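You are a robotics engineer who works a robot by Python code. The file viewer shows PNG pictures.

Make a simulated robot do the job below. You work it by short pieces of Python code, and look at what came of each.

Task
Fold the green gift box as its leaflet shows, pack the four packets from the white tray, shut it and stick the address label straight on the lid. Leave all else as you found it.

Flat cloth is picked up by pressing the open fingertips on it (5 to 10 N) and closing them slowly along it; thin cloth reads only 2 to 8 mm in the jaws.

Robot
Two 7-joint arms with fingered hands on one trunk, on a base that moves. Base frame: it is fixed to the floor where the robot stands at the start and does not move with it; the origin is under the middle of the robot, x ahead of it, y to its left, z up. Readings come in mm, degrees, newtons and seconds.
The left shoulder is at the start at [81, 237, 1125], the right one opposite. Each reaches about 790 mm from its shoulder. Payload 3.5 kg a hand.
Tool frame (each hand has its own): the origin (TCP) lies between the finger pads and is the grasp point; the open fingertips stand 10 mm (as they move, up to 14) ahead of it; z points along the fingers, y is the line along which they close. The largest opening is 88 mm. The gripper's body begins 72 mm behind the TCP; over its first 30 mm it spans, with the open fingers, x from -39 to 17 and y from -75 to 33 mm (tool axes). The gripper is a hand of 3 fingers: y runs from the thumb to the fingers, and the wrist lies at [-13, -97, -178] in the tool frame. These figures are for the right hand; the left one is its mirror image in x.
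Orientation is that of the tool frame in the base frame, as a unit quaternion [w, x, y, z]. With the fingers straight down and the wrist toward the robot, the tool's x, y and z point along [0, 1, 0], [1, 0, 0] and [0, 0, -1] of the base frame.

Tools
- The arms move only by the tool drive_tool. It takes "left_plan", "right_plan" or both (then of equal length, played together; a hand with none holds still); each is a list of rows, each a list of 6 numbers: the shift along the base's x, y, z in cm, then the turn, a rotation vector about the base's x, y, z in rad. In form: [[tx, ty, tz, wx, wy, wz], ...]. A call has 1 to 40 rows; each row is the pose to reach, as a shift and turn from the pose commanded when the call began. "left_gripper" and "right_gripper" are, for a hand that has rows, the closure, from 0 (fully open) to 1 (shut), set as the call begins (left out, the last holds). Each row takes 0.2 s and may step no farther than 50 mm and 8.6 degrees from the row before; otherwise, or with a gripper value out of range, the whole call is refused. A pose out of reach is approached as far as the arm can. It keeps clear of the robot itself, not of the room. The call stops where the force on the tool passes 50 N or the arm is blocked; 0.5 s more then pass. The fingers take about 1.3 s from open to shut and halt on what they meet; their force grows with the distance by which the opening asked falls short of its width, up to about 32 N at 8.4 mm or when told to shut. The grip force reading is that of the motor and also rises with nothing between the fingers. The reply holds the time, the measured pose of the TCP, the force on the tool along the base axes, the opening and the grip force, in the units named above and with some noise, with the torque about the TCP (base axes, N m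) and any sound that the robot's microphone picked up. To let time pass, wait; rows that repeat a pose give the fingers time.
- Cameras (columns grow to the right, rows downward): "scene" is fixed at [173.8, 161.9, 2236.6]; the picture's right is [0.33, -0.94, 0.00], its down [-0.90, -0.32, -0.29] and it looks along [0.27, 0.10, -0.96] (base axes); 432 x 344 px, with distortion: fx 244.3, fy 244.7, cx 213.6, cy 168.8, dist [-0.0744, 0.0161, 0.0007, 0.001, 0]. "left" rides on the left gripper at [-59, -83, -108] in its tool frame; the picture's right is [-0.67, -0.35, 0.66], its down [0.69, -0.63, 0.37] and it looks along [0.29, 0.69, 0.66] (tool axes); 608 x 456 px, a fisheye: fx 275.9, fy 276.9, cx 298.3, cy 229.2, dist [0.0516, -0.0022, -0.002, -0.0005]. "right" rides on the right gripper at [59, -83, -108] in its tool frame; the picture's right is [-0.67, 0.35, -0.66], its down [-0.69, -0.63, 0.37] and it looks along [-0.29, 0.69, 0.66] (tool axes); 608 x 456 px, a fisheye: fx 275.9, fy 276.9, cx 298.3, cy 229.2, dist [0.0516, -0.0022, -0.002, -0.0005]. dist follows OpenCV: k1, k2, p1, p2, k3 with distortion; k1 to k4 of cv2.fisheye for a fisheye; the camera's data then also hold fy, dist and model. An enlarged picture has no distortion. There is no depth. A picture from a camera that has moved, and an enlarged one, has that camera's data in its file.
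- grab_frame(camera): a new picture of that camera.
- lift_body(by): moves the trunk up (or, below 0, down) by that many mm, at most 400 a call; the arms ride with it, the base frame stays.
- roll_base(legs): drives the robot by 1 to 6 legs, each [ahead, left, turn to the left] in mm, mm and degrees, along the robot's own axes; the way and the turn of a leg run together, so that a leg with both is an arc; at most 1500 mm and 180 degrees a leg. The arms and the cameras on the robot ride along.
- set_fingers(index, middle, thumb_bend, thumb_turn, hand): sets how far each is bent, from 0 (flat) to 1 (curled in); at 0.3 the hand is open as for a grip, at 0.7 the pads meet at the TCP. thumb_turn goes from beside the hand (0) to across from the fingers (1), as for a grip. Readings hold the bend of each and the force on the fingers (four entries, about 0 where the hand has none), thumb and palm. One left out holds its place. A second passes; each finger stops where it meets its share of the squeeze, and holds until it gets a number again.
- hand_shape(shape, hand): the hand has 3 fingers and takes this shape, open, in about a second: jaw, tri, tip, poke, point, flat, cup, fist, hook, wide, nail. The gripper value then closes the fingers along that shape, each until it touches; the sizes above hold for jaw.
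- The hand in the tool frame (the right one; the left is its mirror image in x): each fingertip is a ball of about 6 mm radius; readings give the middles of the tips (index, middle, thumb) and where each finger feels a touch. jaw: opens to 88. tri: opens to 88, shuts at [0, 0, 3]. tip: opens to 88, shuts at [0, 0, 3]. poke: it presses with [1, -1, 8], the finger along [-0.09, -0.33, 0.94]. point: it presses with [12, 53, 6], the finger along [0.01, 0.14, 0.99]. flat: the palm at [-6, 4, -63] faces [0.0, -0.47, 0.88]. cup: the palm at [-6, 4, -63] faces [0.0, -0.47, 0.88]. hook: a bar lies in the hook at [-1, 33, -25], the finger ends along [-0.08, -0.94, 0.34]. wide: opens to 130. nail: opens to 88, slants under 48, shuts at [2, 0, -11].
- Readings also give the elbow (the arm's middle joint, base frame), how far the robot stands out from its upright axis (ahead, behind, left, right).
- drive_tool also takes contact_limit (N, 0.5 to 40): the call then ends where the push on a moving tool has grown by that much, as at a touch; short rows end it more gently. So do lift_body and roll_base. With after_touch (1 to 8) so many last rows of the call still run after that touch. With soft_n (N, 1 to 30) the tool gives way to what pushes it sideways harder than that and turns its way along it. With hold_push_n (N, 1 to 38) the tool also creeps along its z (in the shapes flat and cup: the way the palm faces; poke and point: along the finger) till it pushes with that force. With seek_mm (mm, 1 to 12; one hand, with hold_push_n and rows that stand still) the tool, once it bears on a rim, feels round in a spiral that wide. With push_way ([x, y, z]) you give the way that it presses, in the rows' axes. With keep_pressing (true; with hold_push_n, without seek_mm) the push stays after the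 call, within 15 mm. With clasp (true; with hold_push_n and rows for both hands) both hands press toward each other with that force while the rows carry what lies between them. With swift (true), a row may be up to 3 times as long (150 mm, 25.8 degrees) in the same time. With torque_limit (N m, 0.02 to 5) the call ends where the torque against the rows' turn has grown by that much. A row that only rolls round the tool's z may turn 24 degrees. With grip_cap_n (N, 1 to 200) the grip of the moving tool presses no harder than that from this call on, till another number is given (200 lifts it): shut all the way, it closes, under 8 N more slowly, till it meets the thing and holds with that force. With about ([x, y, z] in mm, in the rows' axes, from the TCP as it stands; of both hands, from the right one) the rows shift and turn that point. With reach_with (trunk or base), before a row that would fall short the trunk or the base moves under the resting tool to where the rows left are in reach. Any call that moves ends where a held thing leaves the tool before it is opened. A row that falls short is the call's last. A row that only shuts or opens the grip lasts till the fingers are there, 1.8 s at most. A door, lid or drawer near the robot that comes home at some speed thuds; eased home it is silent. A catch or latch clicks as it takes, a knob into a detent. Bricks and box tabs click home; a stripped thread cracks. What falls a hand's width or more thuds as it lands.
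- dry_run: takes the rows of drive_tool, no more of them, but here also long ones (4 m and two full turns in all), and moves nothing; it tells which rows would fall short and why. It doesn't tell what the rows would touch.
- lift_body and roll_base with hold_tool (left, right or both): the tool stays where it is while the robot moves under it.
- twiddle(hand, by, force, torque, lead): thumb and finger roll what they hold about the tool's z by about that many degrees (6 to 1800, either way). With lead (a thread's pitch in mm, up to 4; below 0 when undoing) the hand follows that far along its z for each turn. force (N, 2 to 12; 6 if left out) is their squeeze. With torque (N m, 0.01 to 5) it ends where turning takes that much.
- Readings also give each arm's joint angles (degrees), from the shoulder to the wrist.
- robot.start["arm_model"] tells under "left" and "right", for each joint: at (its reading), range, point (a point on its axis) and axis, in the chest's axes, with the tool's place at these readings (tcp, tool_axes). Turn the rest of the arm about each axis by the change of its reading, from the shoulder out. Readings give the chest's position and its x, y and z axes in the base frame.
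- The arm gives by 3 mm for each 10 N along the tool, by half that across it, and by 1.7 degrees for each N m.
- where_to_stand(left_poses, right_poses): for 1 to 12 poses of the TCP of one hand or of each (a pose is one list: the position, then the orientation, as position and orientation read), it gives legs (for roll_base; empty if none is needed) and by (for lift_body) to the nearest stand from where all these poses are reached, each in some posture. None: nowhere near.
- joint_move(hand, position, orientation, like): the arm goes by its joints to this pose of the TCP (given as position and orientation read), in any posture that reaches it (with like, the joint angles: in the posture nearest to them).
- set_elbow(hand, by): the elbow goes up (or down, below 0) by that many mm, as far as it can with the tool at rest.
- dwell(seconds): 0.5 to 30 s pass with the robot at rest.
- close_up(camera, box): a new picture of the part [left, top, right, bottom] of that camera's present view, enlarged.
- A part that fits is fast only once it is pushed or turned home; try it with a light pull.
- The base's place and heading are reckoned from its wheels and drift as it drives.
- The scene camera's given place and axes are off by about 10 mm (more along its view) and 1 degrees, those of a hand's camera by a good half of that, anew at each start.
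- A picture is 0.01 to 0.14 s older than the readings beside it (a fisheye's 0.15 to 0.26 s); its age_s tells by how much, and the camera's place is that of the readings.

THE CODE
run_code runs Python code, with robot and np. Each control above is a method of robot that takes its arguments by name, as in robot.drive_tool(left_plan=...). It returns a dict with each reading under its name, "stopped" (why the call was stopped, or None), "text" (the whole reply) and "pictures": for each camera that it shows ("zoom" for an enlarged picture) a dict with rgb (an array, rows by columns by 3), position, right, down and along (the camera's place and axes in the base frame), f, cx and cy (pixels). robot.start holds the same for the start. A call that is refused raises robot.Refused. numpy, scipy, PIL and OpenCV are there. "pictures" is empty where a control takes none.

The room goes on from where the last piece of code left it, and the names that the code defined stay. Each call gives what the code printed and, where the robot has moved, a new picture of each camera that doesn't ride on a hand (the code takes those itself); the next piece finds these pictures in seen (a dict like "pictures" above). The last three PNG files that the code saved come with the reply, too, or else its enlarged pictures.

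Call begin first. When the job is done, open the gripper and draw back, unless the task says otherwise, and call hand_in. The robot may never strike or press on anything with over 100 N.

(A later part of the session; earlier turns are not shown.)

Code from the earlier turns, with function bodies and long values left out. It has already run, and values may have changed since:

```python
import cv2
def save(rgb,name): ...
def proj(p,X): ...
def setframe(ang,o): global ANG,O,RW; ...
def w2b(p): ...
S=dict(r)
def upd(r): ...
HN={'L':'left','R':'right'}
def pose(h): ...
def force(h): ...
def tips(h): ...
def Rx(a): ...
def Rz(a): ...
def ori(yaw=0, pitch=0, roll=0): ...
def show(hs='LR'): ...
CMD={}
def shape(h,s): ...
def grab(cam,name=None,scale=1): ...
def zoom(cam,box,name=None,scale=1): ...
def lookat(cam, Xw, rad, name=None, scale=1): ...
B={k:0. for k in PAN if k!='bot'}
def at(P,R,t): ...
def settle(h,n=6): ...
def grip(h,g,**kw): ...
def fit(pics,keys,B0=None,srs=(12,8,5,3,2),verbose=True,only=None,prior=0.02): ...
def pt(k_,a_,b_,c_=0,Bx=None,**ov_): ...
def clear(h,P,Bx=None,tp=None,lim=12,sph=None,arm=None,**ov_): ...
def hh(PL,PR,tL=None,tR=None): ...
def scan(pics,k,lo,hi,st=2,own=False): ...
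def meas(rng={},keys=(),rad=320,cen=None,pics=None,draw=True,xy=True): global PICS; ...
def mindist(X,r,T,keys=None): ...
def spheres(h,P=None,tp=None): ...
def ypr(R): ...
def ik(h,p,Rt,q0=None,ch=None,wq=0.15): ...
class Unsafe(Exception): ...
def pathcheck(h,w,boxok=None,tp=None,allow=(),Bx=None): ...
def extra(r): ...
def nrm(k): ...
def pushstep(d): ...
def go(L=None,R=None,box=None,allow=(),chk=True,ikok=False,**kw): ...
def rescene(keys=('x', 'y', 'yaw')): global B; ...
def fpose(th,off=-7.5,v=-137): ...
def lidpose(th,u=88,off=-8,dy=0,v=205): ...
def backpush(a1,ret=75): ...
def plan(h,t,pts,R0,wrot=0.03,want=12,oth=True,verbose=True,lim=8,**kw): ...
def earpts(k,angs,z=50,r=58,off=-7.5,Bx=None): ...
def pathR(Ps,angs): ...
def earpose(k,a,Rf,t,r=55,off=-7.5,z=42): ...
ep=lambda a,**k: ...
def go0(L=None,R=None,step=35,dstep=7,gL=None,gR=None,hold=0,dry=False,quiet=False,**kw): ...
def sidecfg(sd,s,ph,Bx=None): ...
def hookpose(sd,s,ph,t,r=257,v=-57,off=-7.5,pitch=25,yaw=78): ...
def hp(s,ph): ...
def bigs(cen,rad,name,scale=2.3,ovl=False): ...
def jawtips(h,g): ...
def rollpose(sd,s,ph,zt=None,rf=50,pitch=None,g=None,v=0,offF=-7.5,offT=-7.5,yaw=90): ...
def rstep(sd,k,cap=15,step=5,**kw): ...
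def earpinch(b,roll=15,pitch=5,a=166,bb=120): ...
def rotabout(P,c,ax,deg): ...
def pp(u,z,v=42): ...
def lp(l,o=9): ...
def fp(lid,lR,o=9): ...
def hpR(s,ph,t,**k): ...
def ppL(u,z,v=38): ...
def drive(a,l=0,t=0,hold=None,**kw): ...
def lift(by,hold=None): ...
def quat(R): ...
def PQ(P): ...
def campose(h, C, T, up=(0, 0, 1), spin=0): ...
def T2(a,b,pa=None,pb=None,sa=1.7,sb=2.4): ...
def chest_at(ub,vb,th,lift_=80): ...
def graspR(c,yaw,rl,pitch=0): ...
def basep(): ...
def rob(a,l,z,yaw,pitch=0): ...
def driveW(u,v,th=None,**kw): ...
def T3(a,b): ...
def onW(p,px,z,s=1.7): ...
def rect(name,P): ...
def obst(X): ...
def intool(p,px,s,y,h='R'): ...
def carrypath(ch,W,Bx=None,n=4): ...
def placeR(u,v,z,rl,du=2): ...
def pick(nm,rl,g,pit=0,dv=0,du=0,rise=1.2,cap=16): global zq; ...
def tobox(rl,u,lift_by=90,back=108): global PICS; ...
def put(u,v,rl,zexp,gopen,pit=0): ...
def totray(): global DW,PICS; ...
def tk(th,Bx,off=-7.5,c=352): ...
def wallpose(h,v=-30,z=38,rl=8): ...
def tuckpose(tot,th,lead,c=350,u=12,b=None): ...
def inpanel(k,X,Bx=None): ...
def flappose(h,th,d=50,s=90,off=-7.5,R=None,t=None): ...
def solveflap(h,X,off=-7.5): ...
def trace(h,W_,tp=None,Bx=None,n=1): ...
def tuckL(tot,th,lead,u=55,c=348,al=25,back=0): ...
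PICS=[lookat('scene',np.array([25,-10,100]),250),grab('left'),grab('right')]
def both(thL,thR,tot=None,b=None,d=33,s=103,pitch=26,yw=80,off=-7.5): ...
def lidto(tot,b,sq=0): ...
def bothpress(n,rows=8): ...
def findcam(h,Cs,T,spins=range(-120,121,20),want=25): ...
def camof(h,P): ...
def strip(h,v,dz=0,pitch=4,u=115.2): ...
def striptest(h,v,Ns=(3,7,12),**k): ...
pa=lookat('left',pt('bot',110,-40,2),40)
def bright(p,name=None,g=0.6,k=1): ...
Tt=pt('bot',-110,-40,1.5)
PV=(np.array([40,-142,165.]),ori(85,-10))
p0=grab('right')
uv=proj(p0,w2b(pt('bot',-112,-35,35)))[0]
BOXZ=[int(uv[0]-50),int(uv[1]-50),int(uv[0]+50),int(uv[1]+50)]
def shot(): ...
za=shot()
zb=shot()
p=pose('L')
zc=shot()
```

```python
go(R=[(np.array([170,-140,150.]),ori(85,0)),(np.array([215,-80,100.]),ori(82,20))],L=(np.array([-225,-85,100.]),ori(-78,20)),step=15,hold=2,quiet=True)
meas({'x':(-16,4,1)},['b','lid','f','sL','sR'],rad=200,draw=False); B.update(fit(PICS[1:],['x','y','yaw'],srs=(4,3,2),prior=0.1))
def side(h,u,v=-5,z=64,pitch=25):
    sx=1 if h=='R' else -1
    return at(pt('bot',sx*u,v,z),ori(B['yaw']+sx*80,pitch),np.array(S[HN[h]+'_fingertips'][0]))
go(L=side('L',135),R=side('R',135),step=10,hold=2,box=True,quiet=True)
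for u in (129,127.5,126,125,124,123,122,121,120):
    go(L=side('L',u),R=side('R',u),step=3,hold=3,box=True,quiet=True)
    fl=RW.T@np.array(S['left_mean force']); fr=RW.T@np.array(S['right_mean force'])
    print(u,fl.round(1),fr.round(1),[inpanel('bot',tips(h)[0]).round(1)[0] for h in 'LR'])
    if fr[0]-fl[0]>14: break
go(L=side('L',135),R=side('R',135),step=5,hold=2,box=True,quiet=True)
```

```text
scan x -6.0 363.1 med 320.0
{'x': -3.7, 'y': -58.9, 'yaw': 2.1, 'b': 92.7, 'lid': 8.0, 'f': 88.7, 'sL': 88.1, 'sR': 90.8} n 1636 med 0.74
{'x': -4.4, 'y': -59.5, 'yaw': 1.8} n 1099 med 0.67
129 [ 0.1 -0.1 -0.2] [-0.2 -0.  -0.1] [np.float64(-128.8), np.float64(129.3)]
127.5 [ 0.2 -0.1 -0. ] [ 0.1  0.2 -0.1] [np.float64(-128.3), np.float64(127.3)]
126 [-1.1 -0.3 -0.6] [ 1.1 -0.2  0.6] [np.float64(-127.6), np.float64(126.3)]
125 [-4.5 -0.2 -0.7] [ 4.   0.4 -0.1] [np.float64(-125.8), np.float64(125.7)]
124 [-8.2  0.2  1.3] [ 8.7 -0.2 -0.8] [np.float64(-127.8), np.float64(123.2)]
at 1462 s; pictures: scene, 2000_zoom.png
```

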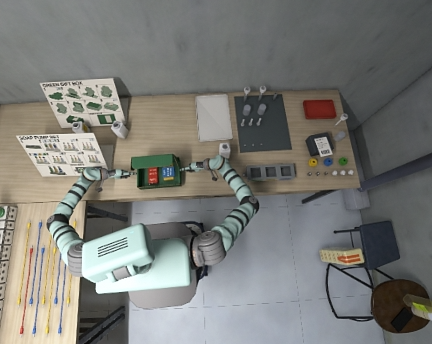

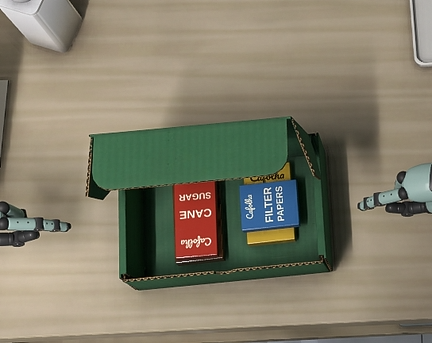

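```python
go(L=(pose('L')[0]+[-40,0,70],pose('L')[1]),R=(pose('R')[0]+[30,-20,70],pose('R')[1]),step=15,hold=1,box=True,quiet=True)
shape('L','jaw'); shape('R','jaw'); grip('L',1.0); grip('R',0.0)
meas({'x':(-16,4,1)},['b','lid'],rad=200,draw=False); B.update(fit(PICS[1:],['x','y','yaw'],srs=(4,3,2),prior=0.1))
def cradle(h,v,dz,u=116,pitch=-6):
    sx=1 if h=='R' else -1
    return at(pt('bot',sx*u,v,75+6+dz),ori(B['yaw']+sx*88,pitch),[0,0,3])
for h in 'LR':
    P=cradle(h,-25,0); q,e,er,J=ik(h,*P,None); print(q.round(),round(e),clear(h,P,tp=jawtips(h,1),arm=J,lim=25))
PV=(np.array([85,-135,135.]),ori(88,-5))
print(pathcheck('R',[(np.array([180,-140,150.]),ori(85,0)),PV]),hh(cradle('L',-25,0),PV))
go(R=[(np.array([180,-140,150.]),ori(85,0)),PV],L=[cradle('L',-25,50),cradle('L',-25,15)],step=15,hold=3,quiet=True)
def avgzoom(cam,X,hw=36,n=3):
    p0=grab(cam); uv=proj(p0,w2b(X))[0]; bx=[int(uv[0]-hw),int(uv[1]-hw),int(uv[0]+hw),int(uv[1]+hw)]
    return rezoom(cam,bx,n),bx
def rezoom(cam,bx,n=3):
    zs=[zoom(cam,bx,None,1) for i in range(n)]; z=dict(zs[0]); z['rgb']=np.mean([a['rgb'].astype(float) for a in zs],0); return z
za,BXL=avgzoom('right',pt('bot',-110,-42,3)); save(cv2.resize(bright(za,k=3),None,fx=1.5,fy=1.5,interpolation=cv2.INTER_CUBIC),'a.png'); print(camof('R',pose('R'))[0])
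```

```text
L tips [[-6.2, 1.5, 2.1], [8.7, -1.7, 0.9], [0.6, 7.0, -1.0]] [0.72, 0.72, 0.71, 1.0] 0.0
R tips [[4.5, 50.4, 1.9], [-8.5, 48.9, 3.6], [0.9, -50.2, 0.7]] [0.3, 0.31, 0.34, 0.98] 82.4
 scan x 0.0 317.0 med 285.4
{'x': -0.7, 'y': -63.0, 'yaw': 1.5, 'b': 91.8, 'lid': 9.7} n 1741 med 0.8
{'x': -1.1, 'y': -63.6, 'yaw': 1.2} n 1210 med 0.85
[  54.   50.  -66.   94. -107.   64.  119.] 0 {'lL:palm': -12, 'tL:midT': -1, 'iL:midT': -1, 'tL:ixT': 0, 'iL:ixT': 0, 'sL:thT': 2, 'tL:thT': 2, 'sL:ixT': 4, 'sL:midT': 4, 'iL:thT': 4, 'eFL:ixT': 5, 'eFL:midT': 10, 'lL:thb': 10, 'tL:mid': 12, 'iL:mid': 12, 'eFL:thT': 13, 'tL:ix': 13, 'iL:ix': 13, 'eFL:ix': 16, 'sL:mid': 17, 'sL:th': 17, 'tL:th': 17, 'sL:ix': 18, 'eFL:mid': 19, 'iL:th': 19, 'lL:th': 21, 'tuck:flange': 23}
[  55.   47.  -66.   94. -111.   64.  124.] 0 {'lR:palm': -9, 'tR:ixT': -2, 'tR:midT': -2, 'iR:ixT': -2, 'iR:midT': -2, 'sR:ixT': 1, 'sR:midT': 1, 'sR:thT': 3, 'tR:thT': 3, 'eFR:ixT': 6, 'iR:thT': 7, 'eFR:midT': 10, 'eFR:thT': 10, 'lR:thb': 10, 'tR:mid': 10, 'iR:mid': 10, 'tR:ix': 11, 'iR:ix': 11, 'sR:mid': 14, 'sR:ix': 15, 'eFR:ix': 19, 'sR:th': 19, 'tR:th': 19, 'lR:th': 21, 'iR:th': 21, 'eFR:mid': 22, 'tuck:flange': 23, 'eFR:th': 25}
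({}, np.float64(0.0019130524523435536), {}) (107, np.str_('ix'), np.str_('mid'))
Traceback (most recent call last):
  File "code227", line 11, in <module>
    go(R=[(np.array([180,-140,150.]),ori(85,0)),PV],L=[cradle('L',-25,50),cradle('L',-25,15)],step=15,hold=3,quiet=True)
    ~~^^^^^^^^^^^^^^^^^^^^^^^^^^^^^^^^^^^^^^^^^^^^^^^^^^^^^^^^^^^^^^^^^^^^^^^^^^^^^^^^^^^^^^^^^^^^^^^^^^^^^^^^^^^^^^^^^^
  File "code60", line 8, in go
    if bad: raise Unsafe(f'{h} {bad}')
            ^^^^^^^^^^^^^^^^^^^^^^^^^^
Unsafe: L {'lL:mid': -2, 'lL:midT': 1, 'lL:palm': -4, 'tuck:palm': 1}
at 1476 s; pictures: scene, 2025_zoom.png
```

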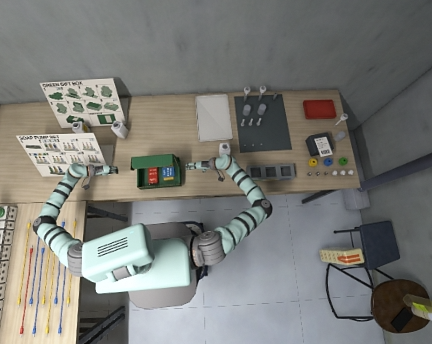

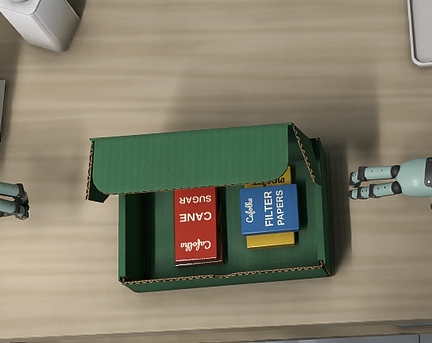

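```python
grip('L',0.8); grip('L',0.97)
def cradle(h,v,dz,u=116,pitch=-6,rl=14):
    sx=1 if h=='R' else -1; tp=np.array(S[HN[h]+'_fingertips']); t=(tp[:2].mean(0)+tp[2])/2
    return at(pt('bot',sx*u,v,75+6+dz),Rz(B['yaw'])@Rx(rl)@ori(sx*90,pitch),t)
print(clear('L',cradle('L',-42,0),lim=14))
go(R=[(np.array([180,-140,150.]),ori(85,0)),PV],L=[cradle('L',-60,40,u=150),cradle('L',-42,15)],step=15,hold=3,quiet=True,box=['tL','iL','sL'])
def avgzoom(cam,X,hw=36,n=3):
    p0=grab(cam); uv=proj(p0,w2b(X))[0]; bx=[int(uv[0]-hw),int(uv[1]-hw),int(uv[0]+hw),int(uv[1]+hw)]
    return rezoom(cam,bx,n),bx
def rezoom(cam,bx,n=3):
    zs=[zoom(cam,bx,None,1) for i in range(n)]; z=dict(zs[0]); z['rgb']=np.mean([a['rgb'].astype(float) for a in zs],0); return z
za,BXL=avgzoom('right',pt('bot',-110,-42,3)); save(cv2.resize(bright(za,k=3),None,fx=1.5,fy=1.5,interpolation=cv2.INTER_CUBIC),'a.png'); print(camof('R',pose('R'))[0])
save(grab('right')['rgb'],'b.png'); save(lookat('left',pose('L')[0],45)['rgb'],'c.png')
```

```text
L tips [[-5.6, 15.0, 4.0], [9.1, 14.6, 2.4], [0.9, -16.5, 3.3]] [0.62, 0.62, 0.63, 1.0] 16.4
L tips [[-4.8, 7.4, 3.5], [8.8, 7.4, 3.4], [-0.3, -7.7, 1.9]] [0.69, 0.69, 0.68, 1.0] 4.5
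{'tL:ixT': -1, 'iL:ixT': -1, 'sL:thT': 1, 'tL:midT': 1, 'tL:thT': 1, 'iL:midT': 1, 'eFL:ixT': 2, 'sL:ixT': 4, 'iL:thT': 4, 'eFL:midT': 5, 'sL:midT': 5, 'eFL:thT': 11, 'tL:ix': 12, 'iL:ix': 12}
[ 156.81 -198.04  248.56]
at 1484 s; pictures: scene, a.png, b.png, c.png
```

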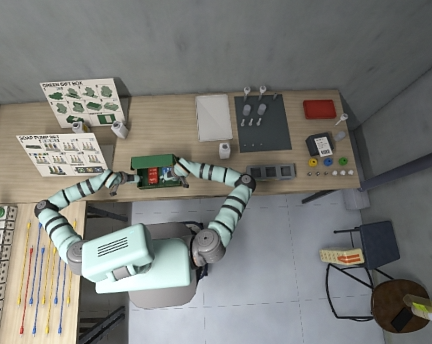

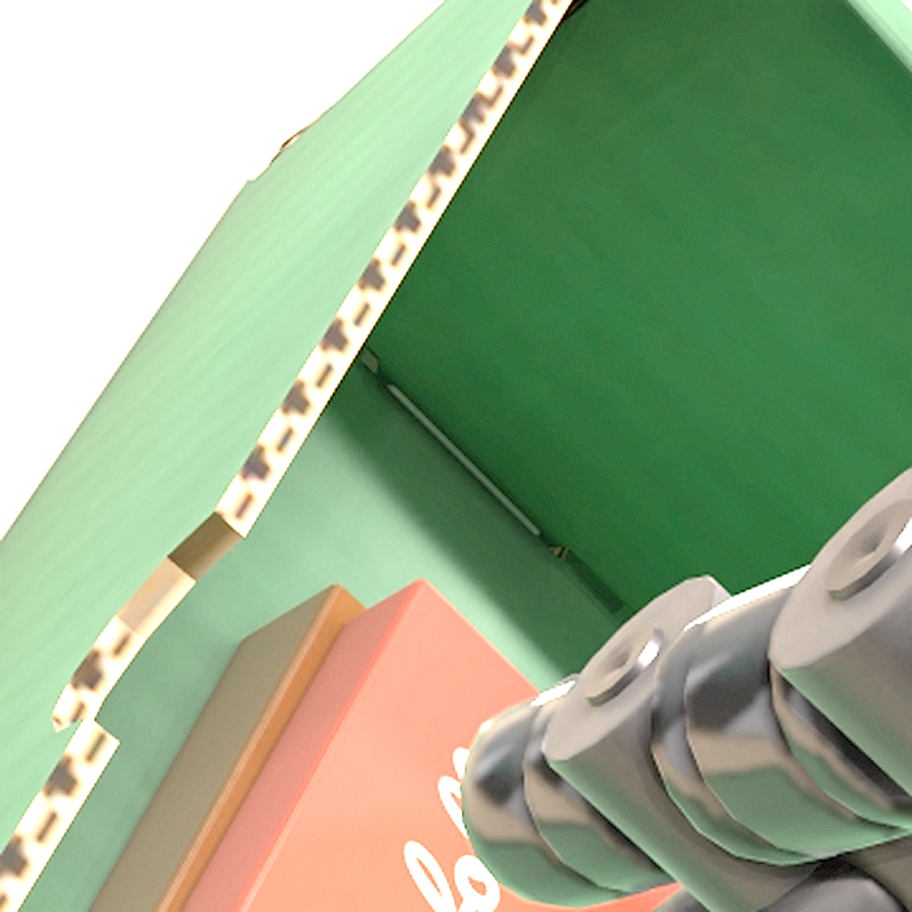

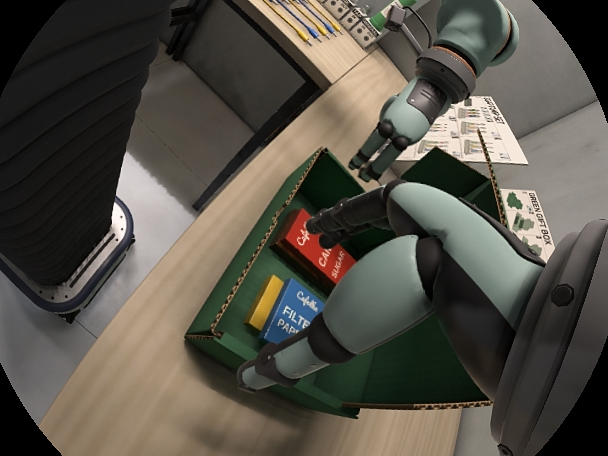

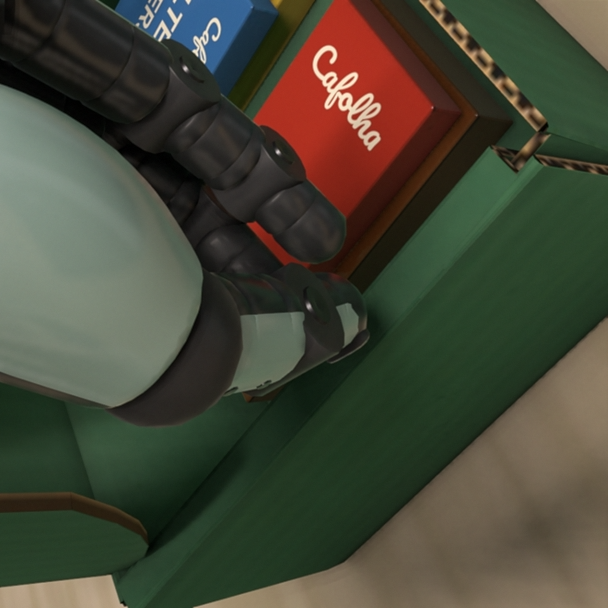

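```python
go(L=cradle('L',-42,1),step=6,hold=2,box=True,quiet=True)
ims=[za]
for n in (3,6,10,18,28):
    r=upd(robot.drive_tool(left_plan=[[0]*6]*6,hold_push_n=n,push_way=[0,0,-1])); CMD.pop('L',None); extra(r)
    tp=[inpanel('bot',t).round(1) for t in tips('L')]; print(n,tp,force('L'),S['left_finger forces'])
    if tp[0][2]<72: break
zb=rezoom('right',BXL); save(lookat('left',pose('L')[0],45)['rgb'],'c.png')
upd(robot.dwell(seconds=8)); print(force('L'))
p=pose('L'); go(L=(p[0]+[0,0,25],p[1]),step=5,hold=4,box=True,quiet=True)
zc=rezoom('right',BXL)
def crop(z,c=(310,310),r=110,s=2.2,k=3.5): return cv2.resize(bright(z,k=k)[c[1]-r:c[1]+r,c[0]-r:c[0]+r],None,fx=s,fy=s,interpolation=cv2.INTER_CUBIC)
save(np.hstack([crop(z) for z in (za,zb,zc)]),'a.png')
```

```text
3 [array([-108.4,  -46.6,   75.2]), array([-109.1,  -33. ,   77.9]), array([-125. ,  -42.6,   78.2])] [ 0.92 -0.39  2.4 ] [0.8, 0.0, 0.0, 0.1, 1.6, 0.0]
6 [array([-109.4,  -46. ,   72.5]), array([-108.6,  -33.1,   76.3]), array([-124. ,  -41.2,   76.8])] [1.28 0.22 4.2 ] [3.3, 0.2, 0.0, 0.0, 4.5, 0.0]
10 [array([-108.8,  -46.3,   72.8]), array([-108.8,  -33.4,   77. ]), array([-123.1,  -41.2,   76.1])] [-0.16 -0.91  9.7 ] [4.2, 1.3, 0.0, 0.0, 8.2, 0.1]
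18 [array([-108.6,  -46.3,   65.9]), array([-108. ,  -32.4,   68.6]), array([-125.9,  -41.7,   70.5])] [-0.02  0.22 10.7 ] [5.4, 3.0, 0.0, 0.0, 8.3, 0.0]
[-0.48 -0.12  8.8 ]
at 1502 s; pictures: scene, c.png, a.png
```

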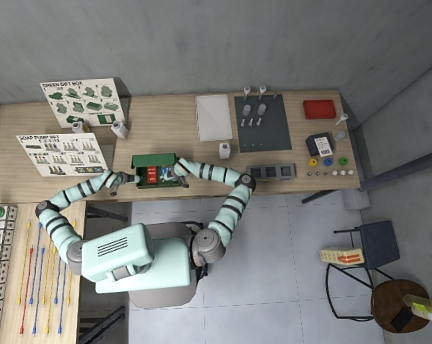

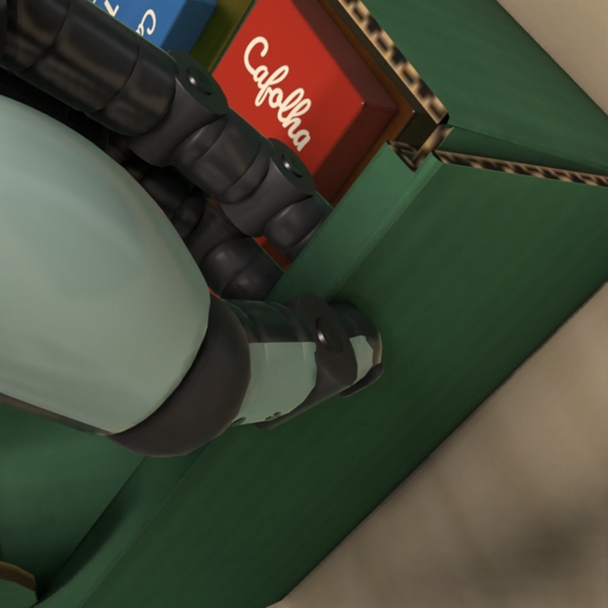

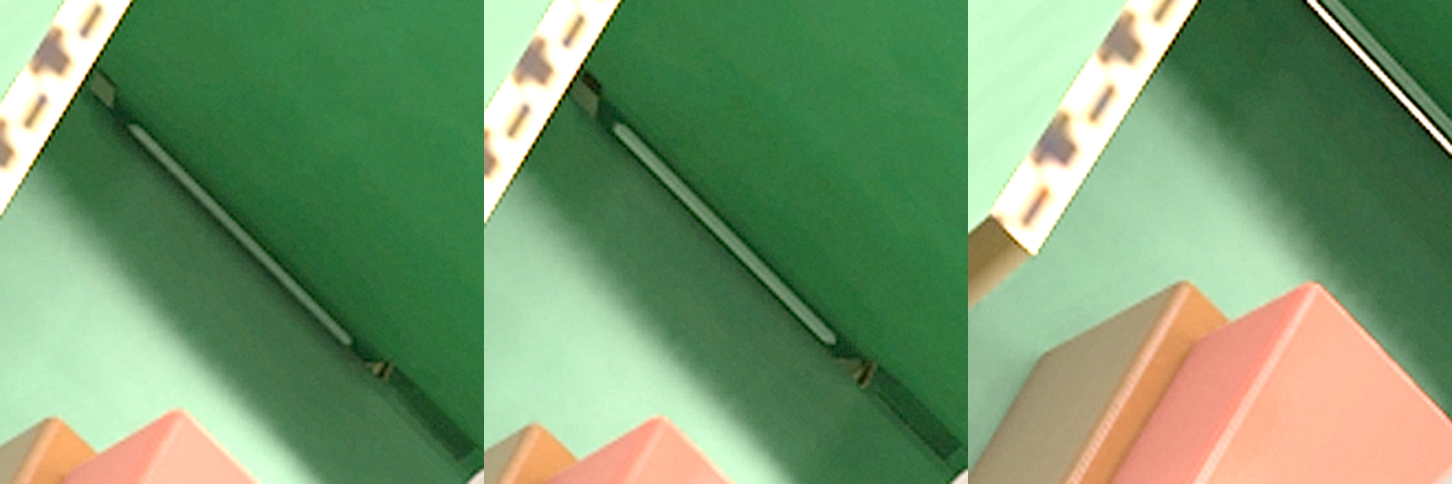

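```python
show('L')
zd,_=avgzoom('right',pt('bot',-112,-42,24)); save(cv2.resize(bright(zd,k=2.5),None,fx=1.5,fy=1.5,interpolation=cv2.INTER_CUBIC),'a.png')
save(grab('left')['rgb'],'b.png')
p=pose('L'); r=go(L=(p[0]+[0,0,-24],p[1]),step=3,hold=2,box=True,quiet=True,contact_limit=4); show('L')
grip('L',0.7,box=True)
p=pose('L'); go(L=[(p[0]+[0,-5,32],p[1]),(p[0]+[-50,-15,45],p[1])],step=8,hold=3,box=True,quiet=True)
meas({'x':(-16,10,1),'y':(-72,-54,1)},['b','lid'],rad=200,draw=False)
ze,_=avgzoom('right',pt('bot',-110,-42,3))
save(np.hstack([crop(z) for z in (za,zb,ze)]),'c.png')
```

```text
L p [-116.1 -109.8   92.9] y [ 0.99  0.05 -0.1 ] z [-0.11  0.24 -0.96] F [ 0.8  0.2 -1.4] w 4.2 gf 4.2 ff [3.5, 2.8, 0.1, 0.1, 5.9, 0.0] el [-431. -297.  355.] q [  54   58  -72  111 -122   50  136]
  > stopped in row 9 (left hand): the force on the tool changed by as much as was asked; the commanded pose now lies on the row's line, as far along as the tool got
L p [-117.7 -110.    74.1] y [ 0.99  0.05 -0.1 ] z [-0.11  0.24 -0.96] F [ 0.4 -1.4  0.4] w 3.3 gf 3.6 ff [2.6, 1.8, 0.0, 0.0, 4.6, 0.1] el [-423. -295.  345.] q [  52   56  -73  109 -123   48  136]
STOPPED stopped in row 9 (left hand): the force on the tool changed by as much as was asked; the commanded pose now lies on the row's line, as far along as the tool got
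L tips [[-5.6, 18.8, 2.7], [9.3, 19.1, 3.2], [1.5, -20.1, 2.5]] [0.58, 0.58, 0.56, 1.0] 27.4
 scan x -5.0 239.2 med 182.9
 scan y -63.0 253.7 med 169.6
{'x': -3.9, 'y': -63.3, 'yaw': 1.4, 'b': 92.5, 'lid': 8.5} n 1189 med 0.83
at 1510 s; pictures: scene, a.png, b.png, c.png
```

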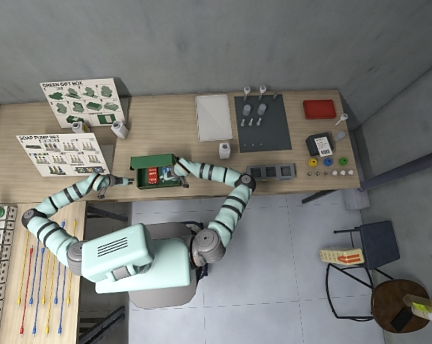

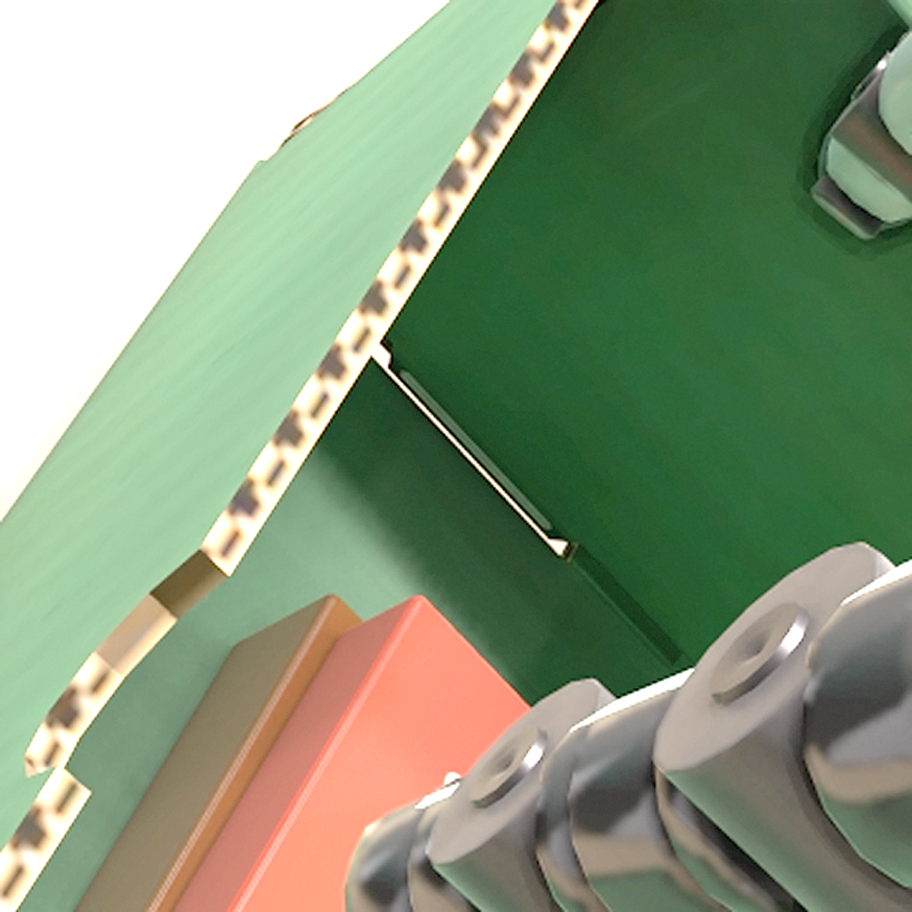

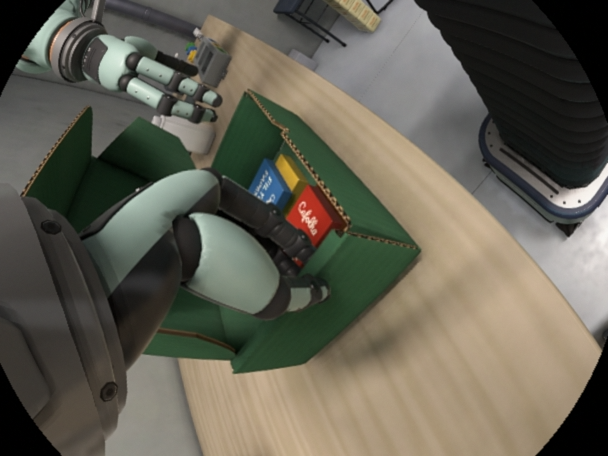

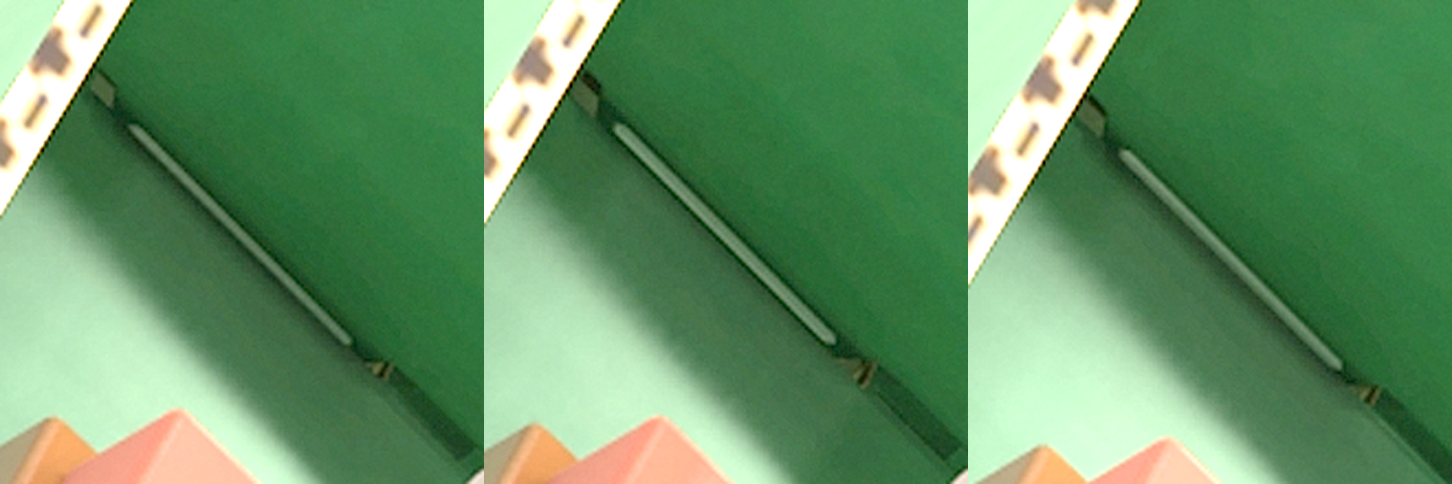

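```python
grip('L',0.45)
B.update(fit(PICS[1:],['x','y','yaw'],srs=(4,3,2),prior=0.1))
def thumbon(h,v,dz,u=114.5,pitch=16,rl=12):
    sx=1 if h=='R' else -1; t=np.array(S[HN[h]+'_fingertips'])[2]
    return at(pt('bot',sx*u,v,79.5+dz),Rz(B['yaw'])@Rx(rl)@ori(sx*90,pitch),t)
print(clear('L',thumbon('L',-44,0),lim=16),hh(thumbon('L',-44,0),pose('R')))
go(L=[thumbon('L',-55,25,u=125),thumbon('L',-44,8)],step=12,hold=2,box=['tL','iL','sL','eFL'],quiet=True)
za,BXL=avgzoom('right',pt('bot',-110,-42,3))
def thumbpress(h,v,u,dzs,fmax=28):
    for dz in dzs:
        r=go(**{h:thumbon_fixed(dz)},step=2,hold=3,box=True,quiet=True)
        x=inpanel('bot',tips(h)[2]); F=RW.T@np.array(S[HN[h]+'_mean force']); print(dz,x.round(1),F.round(1))
        if F[2]>fmax or x[2]<74: break
P0=thumbon('L',-44,0); thumbon_fixed=lambda dz:(P0[0]+[0,0,dz],P0[1])
thumbpress('L',-44,114.5,(1,-0.5,-2,-3.5,-5,-7,-9,-11,-13))
zb=rezoom('right',BXL); save(np.hstack([crop(z) for z in (za,zb)]),'a.png'); save(lookat('left',tips('L')[2],40)['rgb'],'b.png'); save(lookat('right',tips('L')[2],50)['rgb'],'c.png')
```

```text
L tips [[-4.5, 29.9, 3.0], [9.2, 29.8, 3.4], [-0.7, -31.3, 1.7]] [0.48, 0.48, 0.5, 1.0] 47.0
{'x': -4.5, 'y': -63.8, 'yaw': 1.2} n 764 med 0.72
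{'tL:thT': -3, 'iL:thT': -3, 'sL:thT': 0, 'eFL:thT': 4, 'sL:th': 11, 'tL:th': 11, 'iL:th': 12} (75, np.str_('mid'), np.str_('mid'))
  > heard: click, click
1 [-113.2  -42.7   82.7] [-2.1 -1.6 11.3]
-0.5 [-113.   -42.9   82.8] [-1.3 -0.8 12.6]
-2 [-113.4  -42.9   81.9] [-1.5 -0.8 16.8]
-3.5 [-113.8  -42.7   81.9] [-0.4 -0.1 19. ]
-5 [-112.9  -43.7   81.7] [-2.2 -3.1 35. ]
at 1520 s; pictures: scene, a.png, b.png, c.png
```

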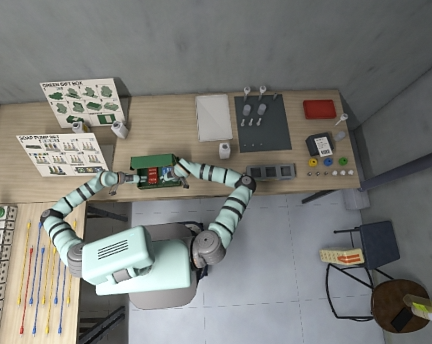

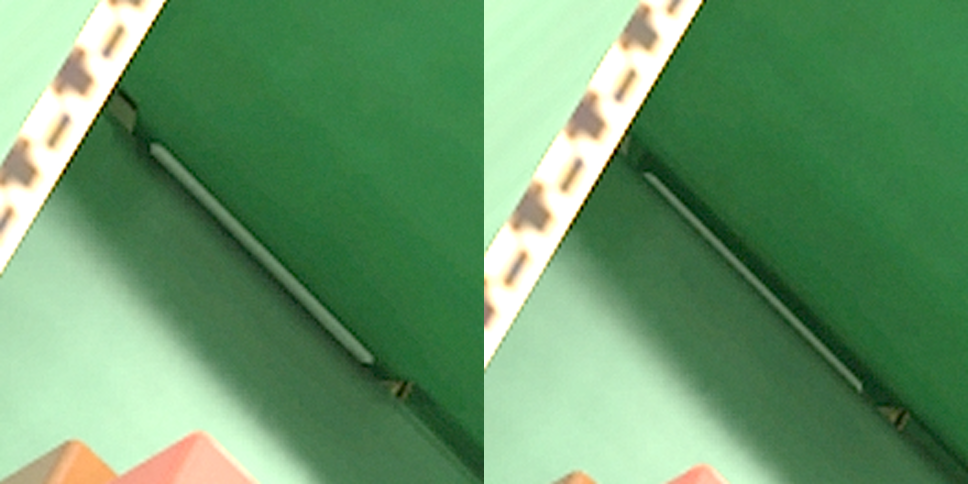

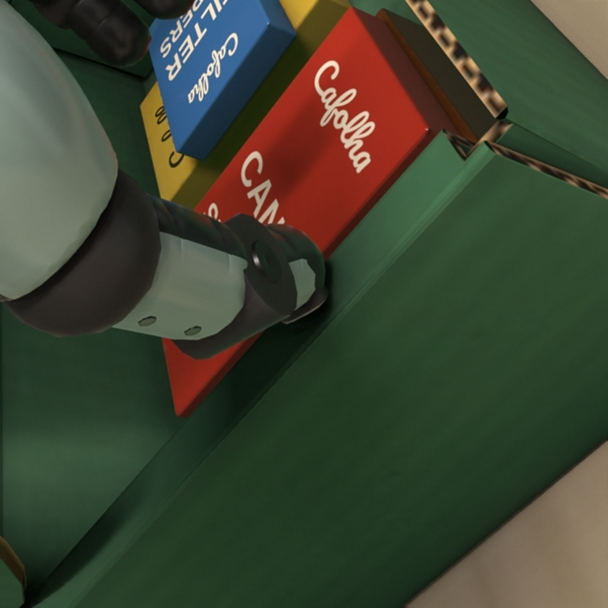

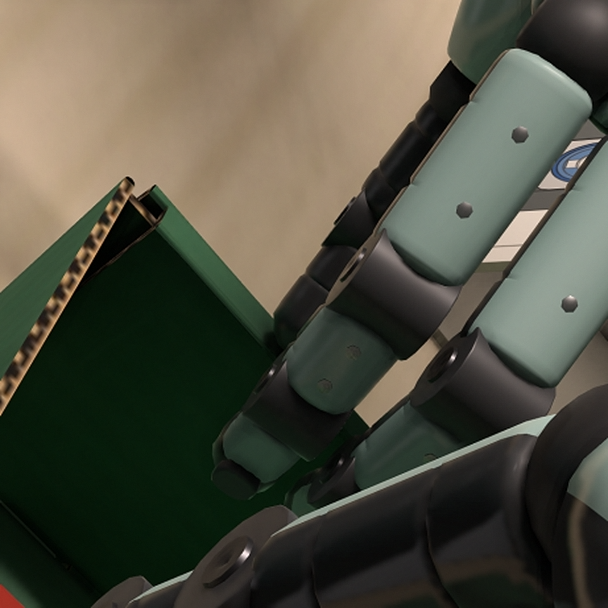

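```python
go(L=thumbon_fixed(-4.2),hold=2,box=True,quiet=True); print(force('L'))
upd(robot.dwell(seconds=20)); print(force('L'))
go(L=thumbon_fixed(12),step=2,hold=4,box=True,quiet=True)
zc=rezoom('right',BXL)
upd(robot.dwell(seconds=4))
zd=rezoom('right',BXL)
thumbpress('L',-44,114.5,(7,6,5,4,3,2,1,0),fmax=11)
go(L=thumbon_fixed(12),step=2,hold=4,box=True,quiet=True)
save(np.vstack([np.hstack([crop(z) for z in (za,zb)]),np.hstack([crop(z) for z in (zc,zd)])]),'a.png')
```

```text
> stops so far: 1, the hardest at 52 N
  > stopped in row 3 (left hand): the force on the tool passed its limit at 52 N (the readings are from after the stop); the commanded pose is now the measured one
Traceback (most recent call last):
  File "code234", line 1, in <module>
    go(L=thumbon_fixed(-4.2),hold=2,box=True,quiet=True); print(force('L'))
    ~~^^^^^^^^^^^^^^^^^^^^^^^^^^^^^^^^^^^^^^^^^^^^^^^^^^
  File "code60", line 10, in go
    r=_go0(L=L,R=R,**kw)
  File "code80", line 33, in go0
    if r['stopped'] and 'contact_limit' not in kw: raise Unsafe('stopped: '+r['stopped'])
                                                   ^^^^^^^^^^^^^^^^^^^^^^^^^^^^^^^^^^^^^^
Unsafe: stopped: stopped in row 3 (left hand): the force on the tool passed its limit at 52 N (the readings are from after the stop); the commanded pose is now the measured one
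at 1521 s; hardest force stop 52 N; pictures: scene
```

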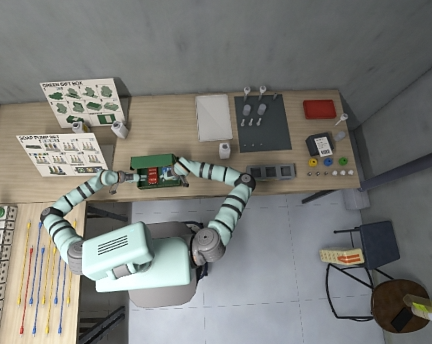

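```python
show('L'); print(inpanel('bot',tips('L')[2]).round(1))
r=upd(robot.drive_tool(left_plan=[[0]*6]*10,hold_push_n=24,push_way=[0,0,-1])); CMD.pop('L',None); extra(r); print(inpanel('bot',tips('L')[2]).round(1),force('L'))
upd(robot.dwell(seconds=20)); print(force('L'))
zb=rezoom('right',BXL)
def rel(h,ds,**kw):
    r=upd(robot.drive_tool(**{HN[h]+'_plan':[[*(RW@np.array(d,float)/10),0,0,0] for d in ds]},**kw)); CMD.pop(h,None); extra(r); return r
rel('L',[[0,0,z] for z in (2,4,6,8,10,13,16,20,20,20,20)])
print(inpanel('bot',tips('L')[2]).round(1),force('L'))
zc=rezoom('right',BXL)
upd(robot.dwell(seconds=4))
zd=rezoom('right',BXL)
save(np.vstack([np.hstack([crop(z) for z in (za,zb)]),np.hstack([crop(z) for z in (zc,zd)])]),'a.png')
```

```text
L p [ -90.6 -103.9   90.4] y [ 0.97 -0.03  0.25] z [ 0.25  0.2  -0.95] F [-1.2 -0.2  1.8] w 55.9 gf 0.0 ff [0.0, 0.0, 0.0, 0.0, 1.2, 0.0] el [-431. -320.  317.] q [ 44  56 -63 102 -86  40 103]
STOPPED stopped in row 3 (left hand): the force on the tool passed its limit at 52 N (the readings are from after the stop); the commanded pose is now the measured one
[-125.6  -41.3   75.4]
  > stops so far: 1, the hardest at 52 N
[-115.1  -38.6   79.6] [-0.72  0.08 24.5 ]
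[-1.08  0.02 24.9 ]
  > stops so far: 1, the hardest at 52 N
[-116.1  -39.9   88.2] [-0.29  0.34  0.1 ]
at 1551 s; pictures: scene, a.png
```

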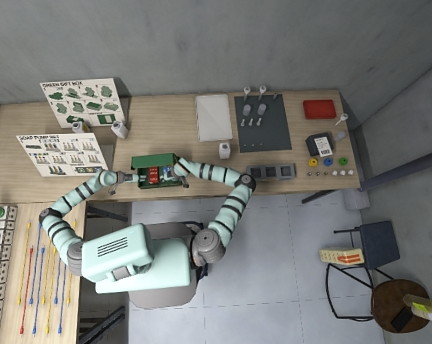

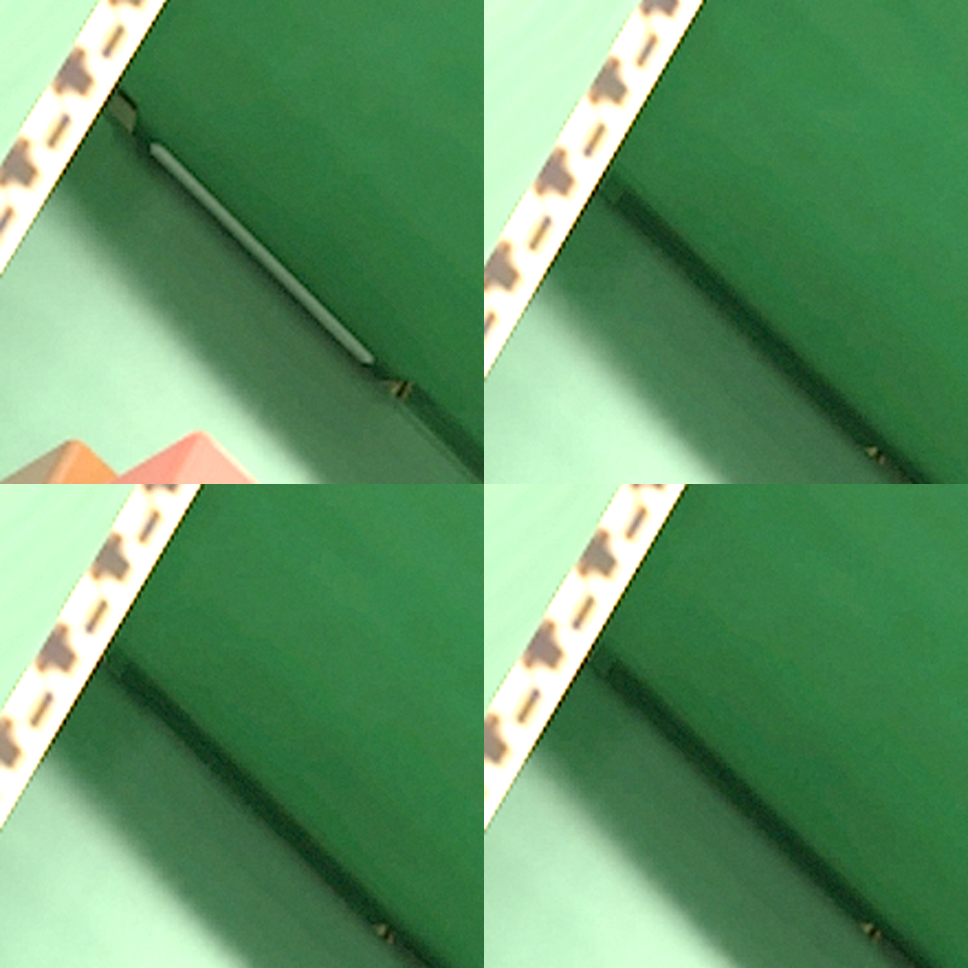

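```python
p=pose('L'); go(L=[(p[0]+[0,-5,15],p[1]),(p[0]+[-60,-25,45],p[1])],step=10,hold=3,box=True,quiet=True)
meas({'x':(-16,14,1),'y':(-72,-52,1),'yaw':(-3,6,1)},['b','lid','f','sL','sR'],rad=200,draw=False)
z1,_=avgzoom('right',pt('bot',-112,-30,35),hw=55,n=2); save(cv2.resize(bright(z1,k=2),None,fx=1.5,fy=1.5,interpolation=cv2.INTER_CUBIC),'a.png')
z2,_=avgzoom('left',pt('bot',112,-30,35),hw=50,n=2); save(cv2.resize(bright(z2,k=1.5),None,fx=1.5,fy=1.5,interpolation=cv2.INTER_CUBIC),'b.png')
bigs(pt('bot',0,0,50),170,'c.png')
```

```text
> stops so far: 1, the hardest at 52 N
 scan x 1.0 183.7 med 113.4
 scan y -60.0 260.2 med 172.2
 scan yaw 2.0 266.1 med 198.8
{'x': 0.1, 'y': -61.1, 'yaw': 2.1, 'b': 89.7, 'lid': 12.5, 'f': 88.9, 'sL': 89.5, 'sR': 89.2} n 1293 med 0.81
at 1553 s; pictures: scene, a.png, b.png, c.png
```

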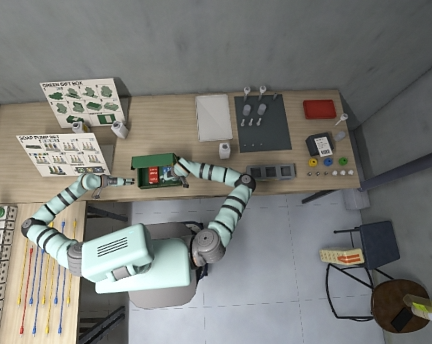

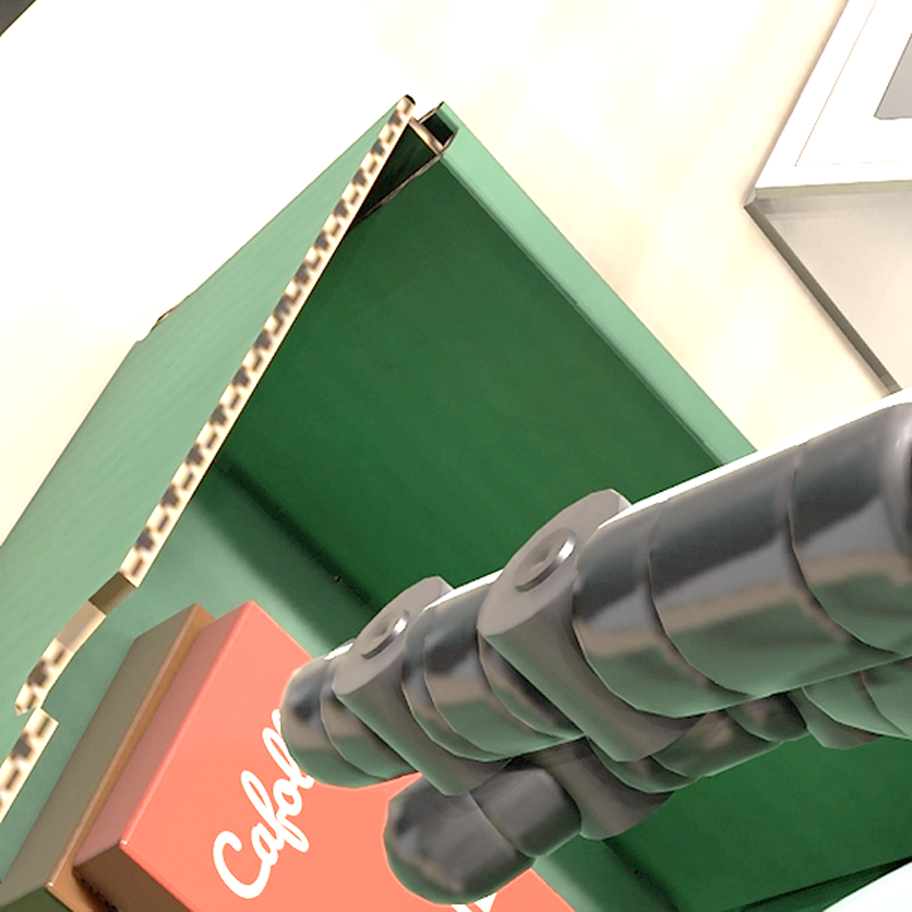

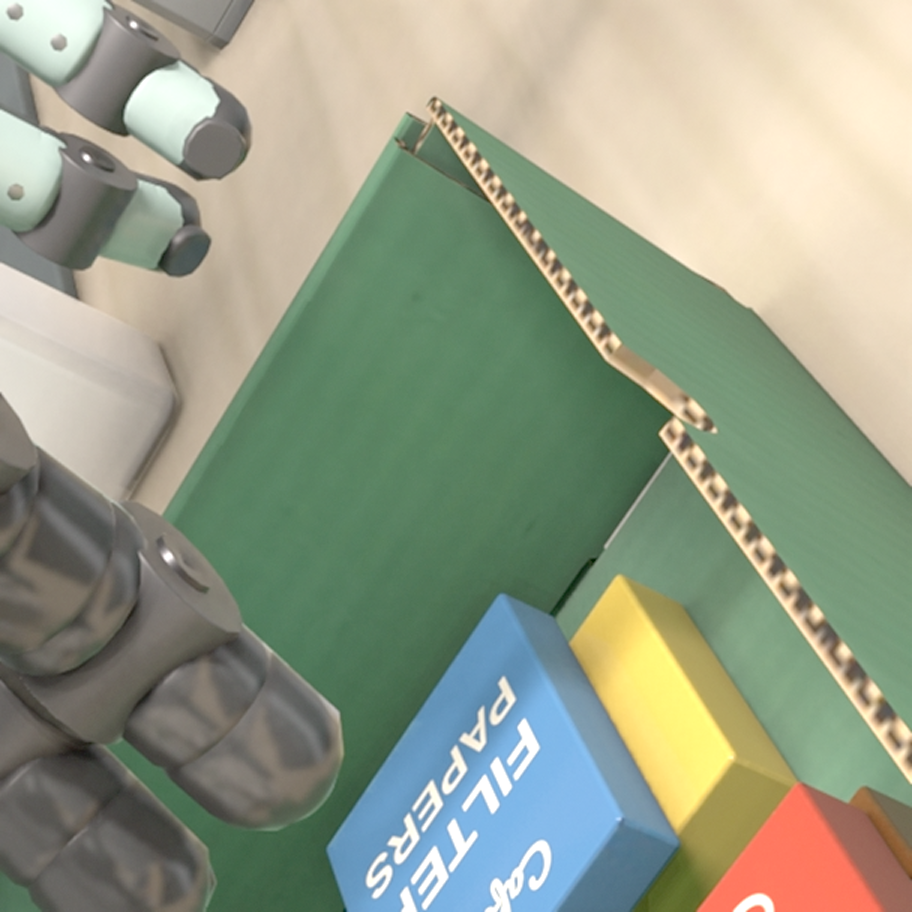

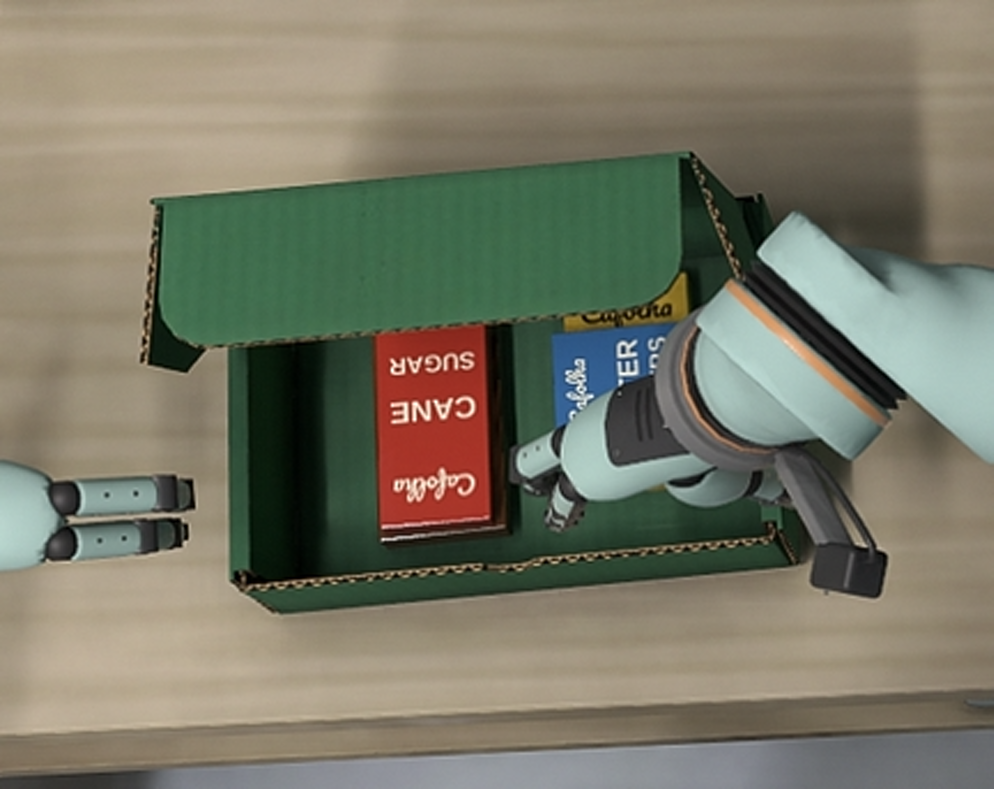

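```python
B.update(fit(PICS[1:],['x','y','yaw'],srs=(4,3,2),prior=0.1))
go(R=[(np.array([175,-135,135.]),ori(88,5))],gR=0.45,step=15,hold=4,quiet=True); settle('R')
PVL=(np.array([-85,-132,135.]),ori(-86,-5))
go(L=PVL,gL=0.0,step=15,hold=4,quiet=True)
meas({},['b','lid'],rad=200,draw=False); B.update(fit(PICS[1:],['x','y','yaw'],srs=(4,3,2),prior=0.1))
print(clear('R',thumbon('R',-40,3,u=113.5),lim=16),hh(pose('L'),thumbon('R',-40,3)))
go(R=[thumbon('R',-52,28,u=125),thumbon('R',-40,10,u=113.5)],step=12,hold=2,box=['tR','iR','sR','eFR'],quiet=True)
ya,BXR=avgzoom('left',pt('bot',110,-42,3))
go(R=thumbon('R',-40,5,u=113.5),step=3,hold=1,box=True,quiet=True)
for n in (5,12,20,28):
    r=upd(robot.drive_tool(right_plan=[[0]*6]*6,hold_push_n=n,push_way=[0,0,-1])); CMD.pop('R',None); extra(r)
    x=inpanel('bot',tips('R')[2]); print(n,x.round(1),force('R'))
    if x[2]<75: break
yb=rezoom('left',BXR)
save(np.hstack([crop(z,k=2) for z in (ya,yb)]),'a.png'); save(lookat('right',tips('R')[2],40)['rgb'],'b.png'); save(lookat('left',tips('R')[2],50)['rgb'],'c.png')
```

```text
{'x': 0.2, 'y': -61.5, 'yaw': 1.8} n 875 med 0.78
  > stops so far: 1, the hardest at 52 N
R tips [[4.3, 30.4, 3.6], [-8.9, 30.5, 2.9], [-0.3, -31.4, 2.2]] [0.48, 0.48, 0.48, 1.0] 48.9
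  > stops so far: 1, the hardest at 52 N
{'x': 0.2, 'y': -61.0, 'yaw': 2.0, 'b': 89.9, 'lid': 12.3} n 1163 med 0.84
{'x': -0.6, 'y': -61.6, 'yaw': 1.5} n 665 med 0.76
{'tR:thT': 0, 'iR:thT': 0, 'sR:thT': 2, 'eFR:thT': 6, 'sR:th': 14, 'tR:th': 14, 'iR:th': 15} (73, np.str_('mid'), np.str_('mid'))
  > stops so far: 1, the hardest at 52 N
  > stops so far: 1, the hardest at 52 N
  > stops so far: 1, the hardest at 52 N
5 [112.1 -40.4  83.2] [ 0.28 -0.12  5.3 ]
  > stops so far: 1, the hardest at 52 N
12 [111.4 -41.   83.3] [ 0.25 -0.97 11.6 ]
  > stops so far: 1, the hardest at 52 N
20 [111.4 -39.9  81.9] [-0.28 -0.42 20.5 ]
  > stops so far: 1, the hardest at 52 N
28 [111.7 -39.   82.3] [-0.12 -1.58 28.8 ]
at 1568 s; pictures: scene, a.png, b.png, c.png
```

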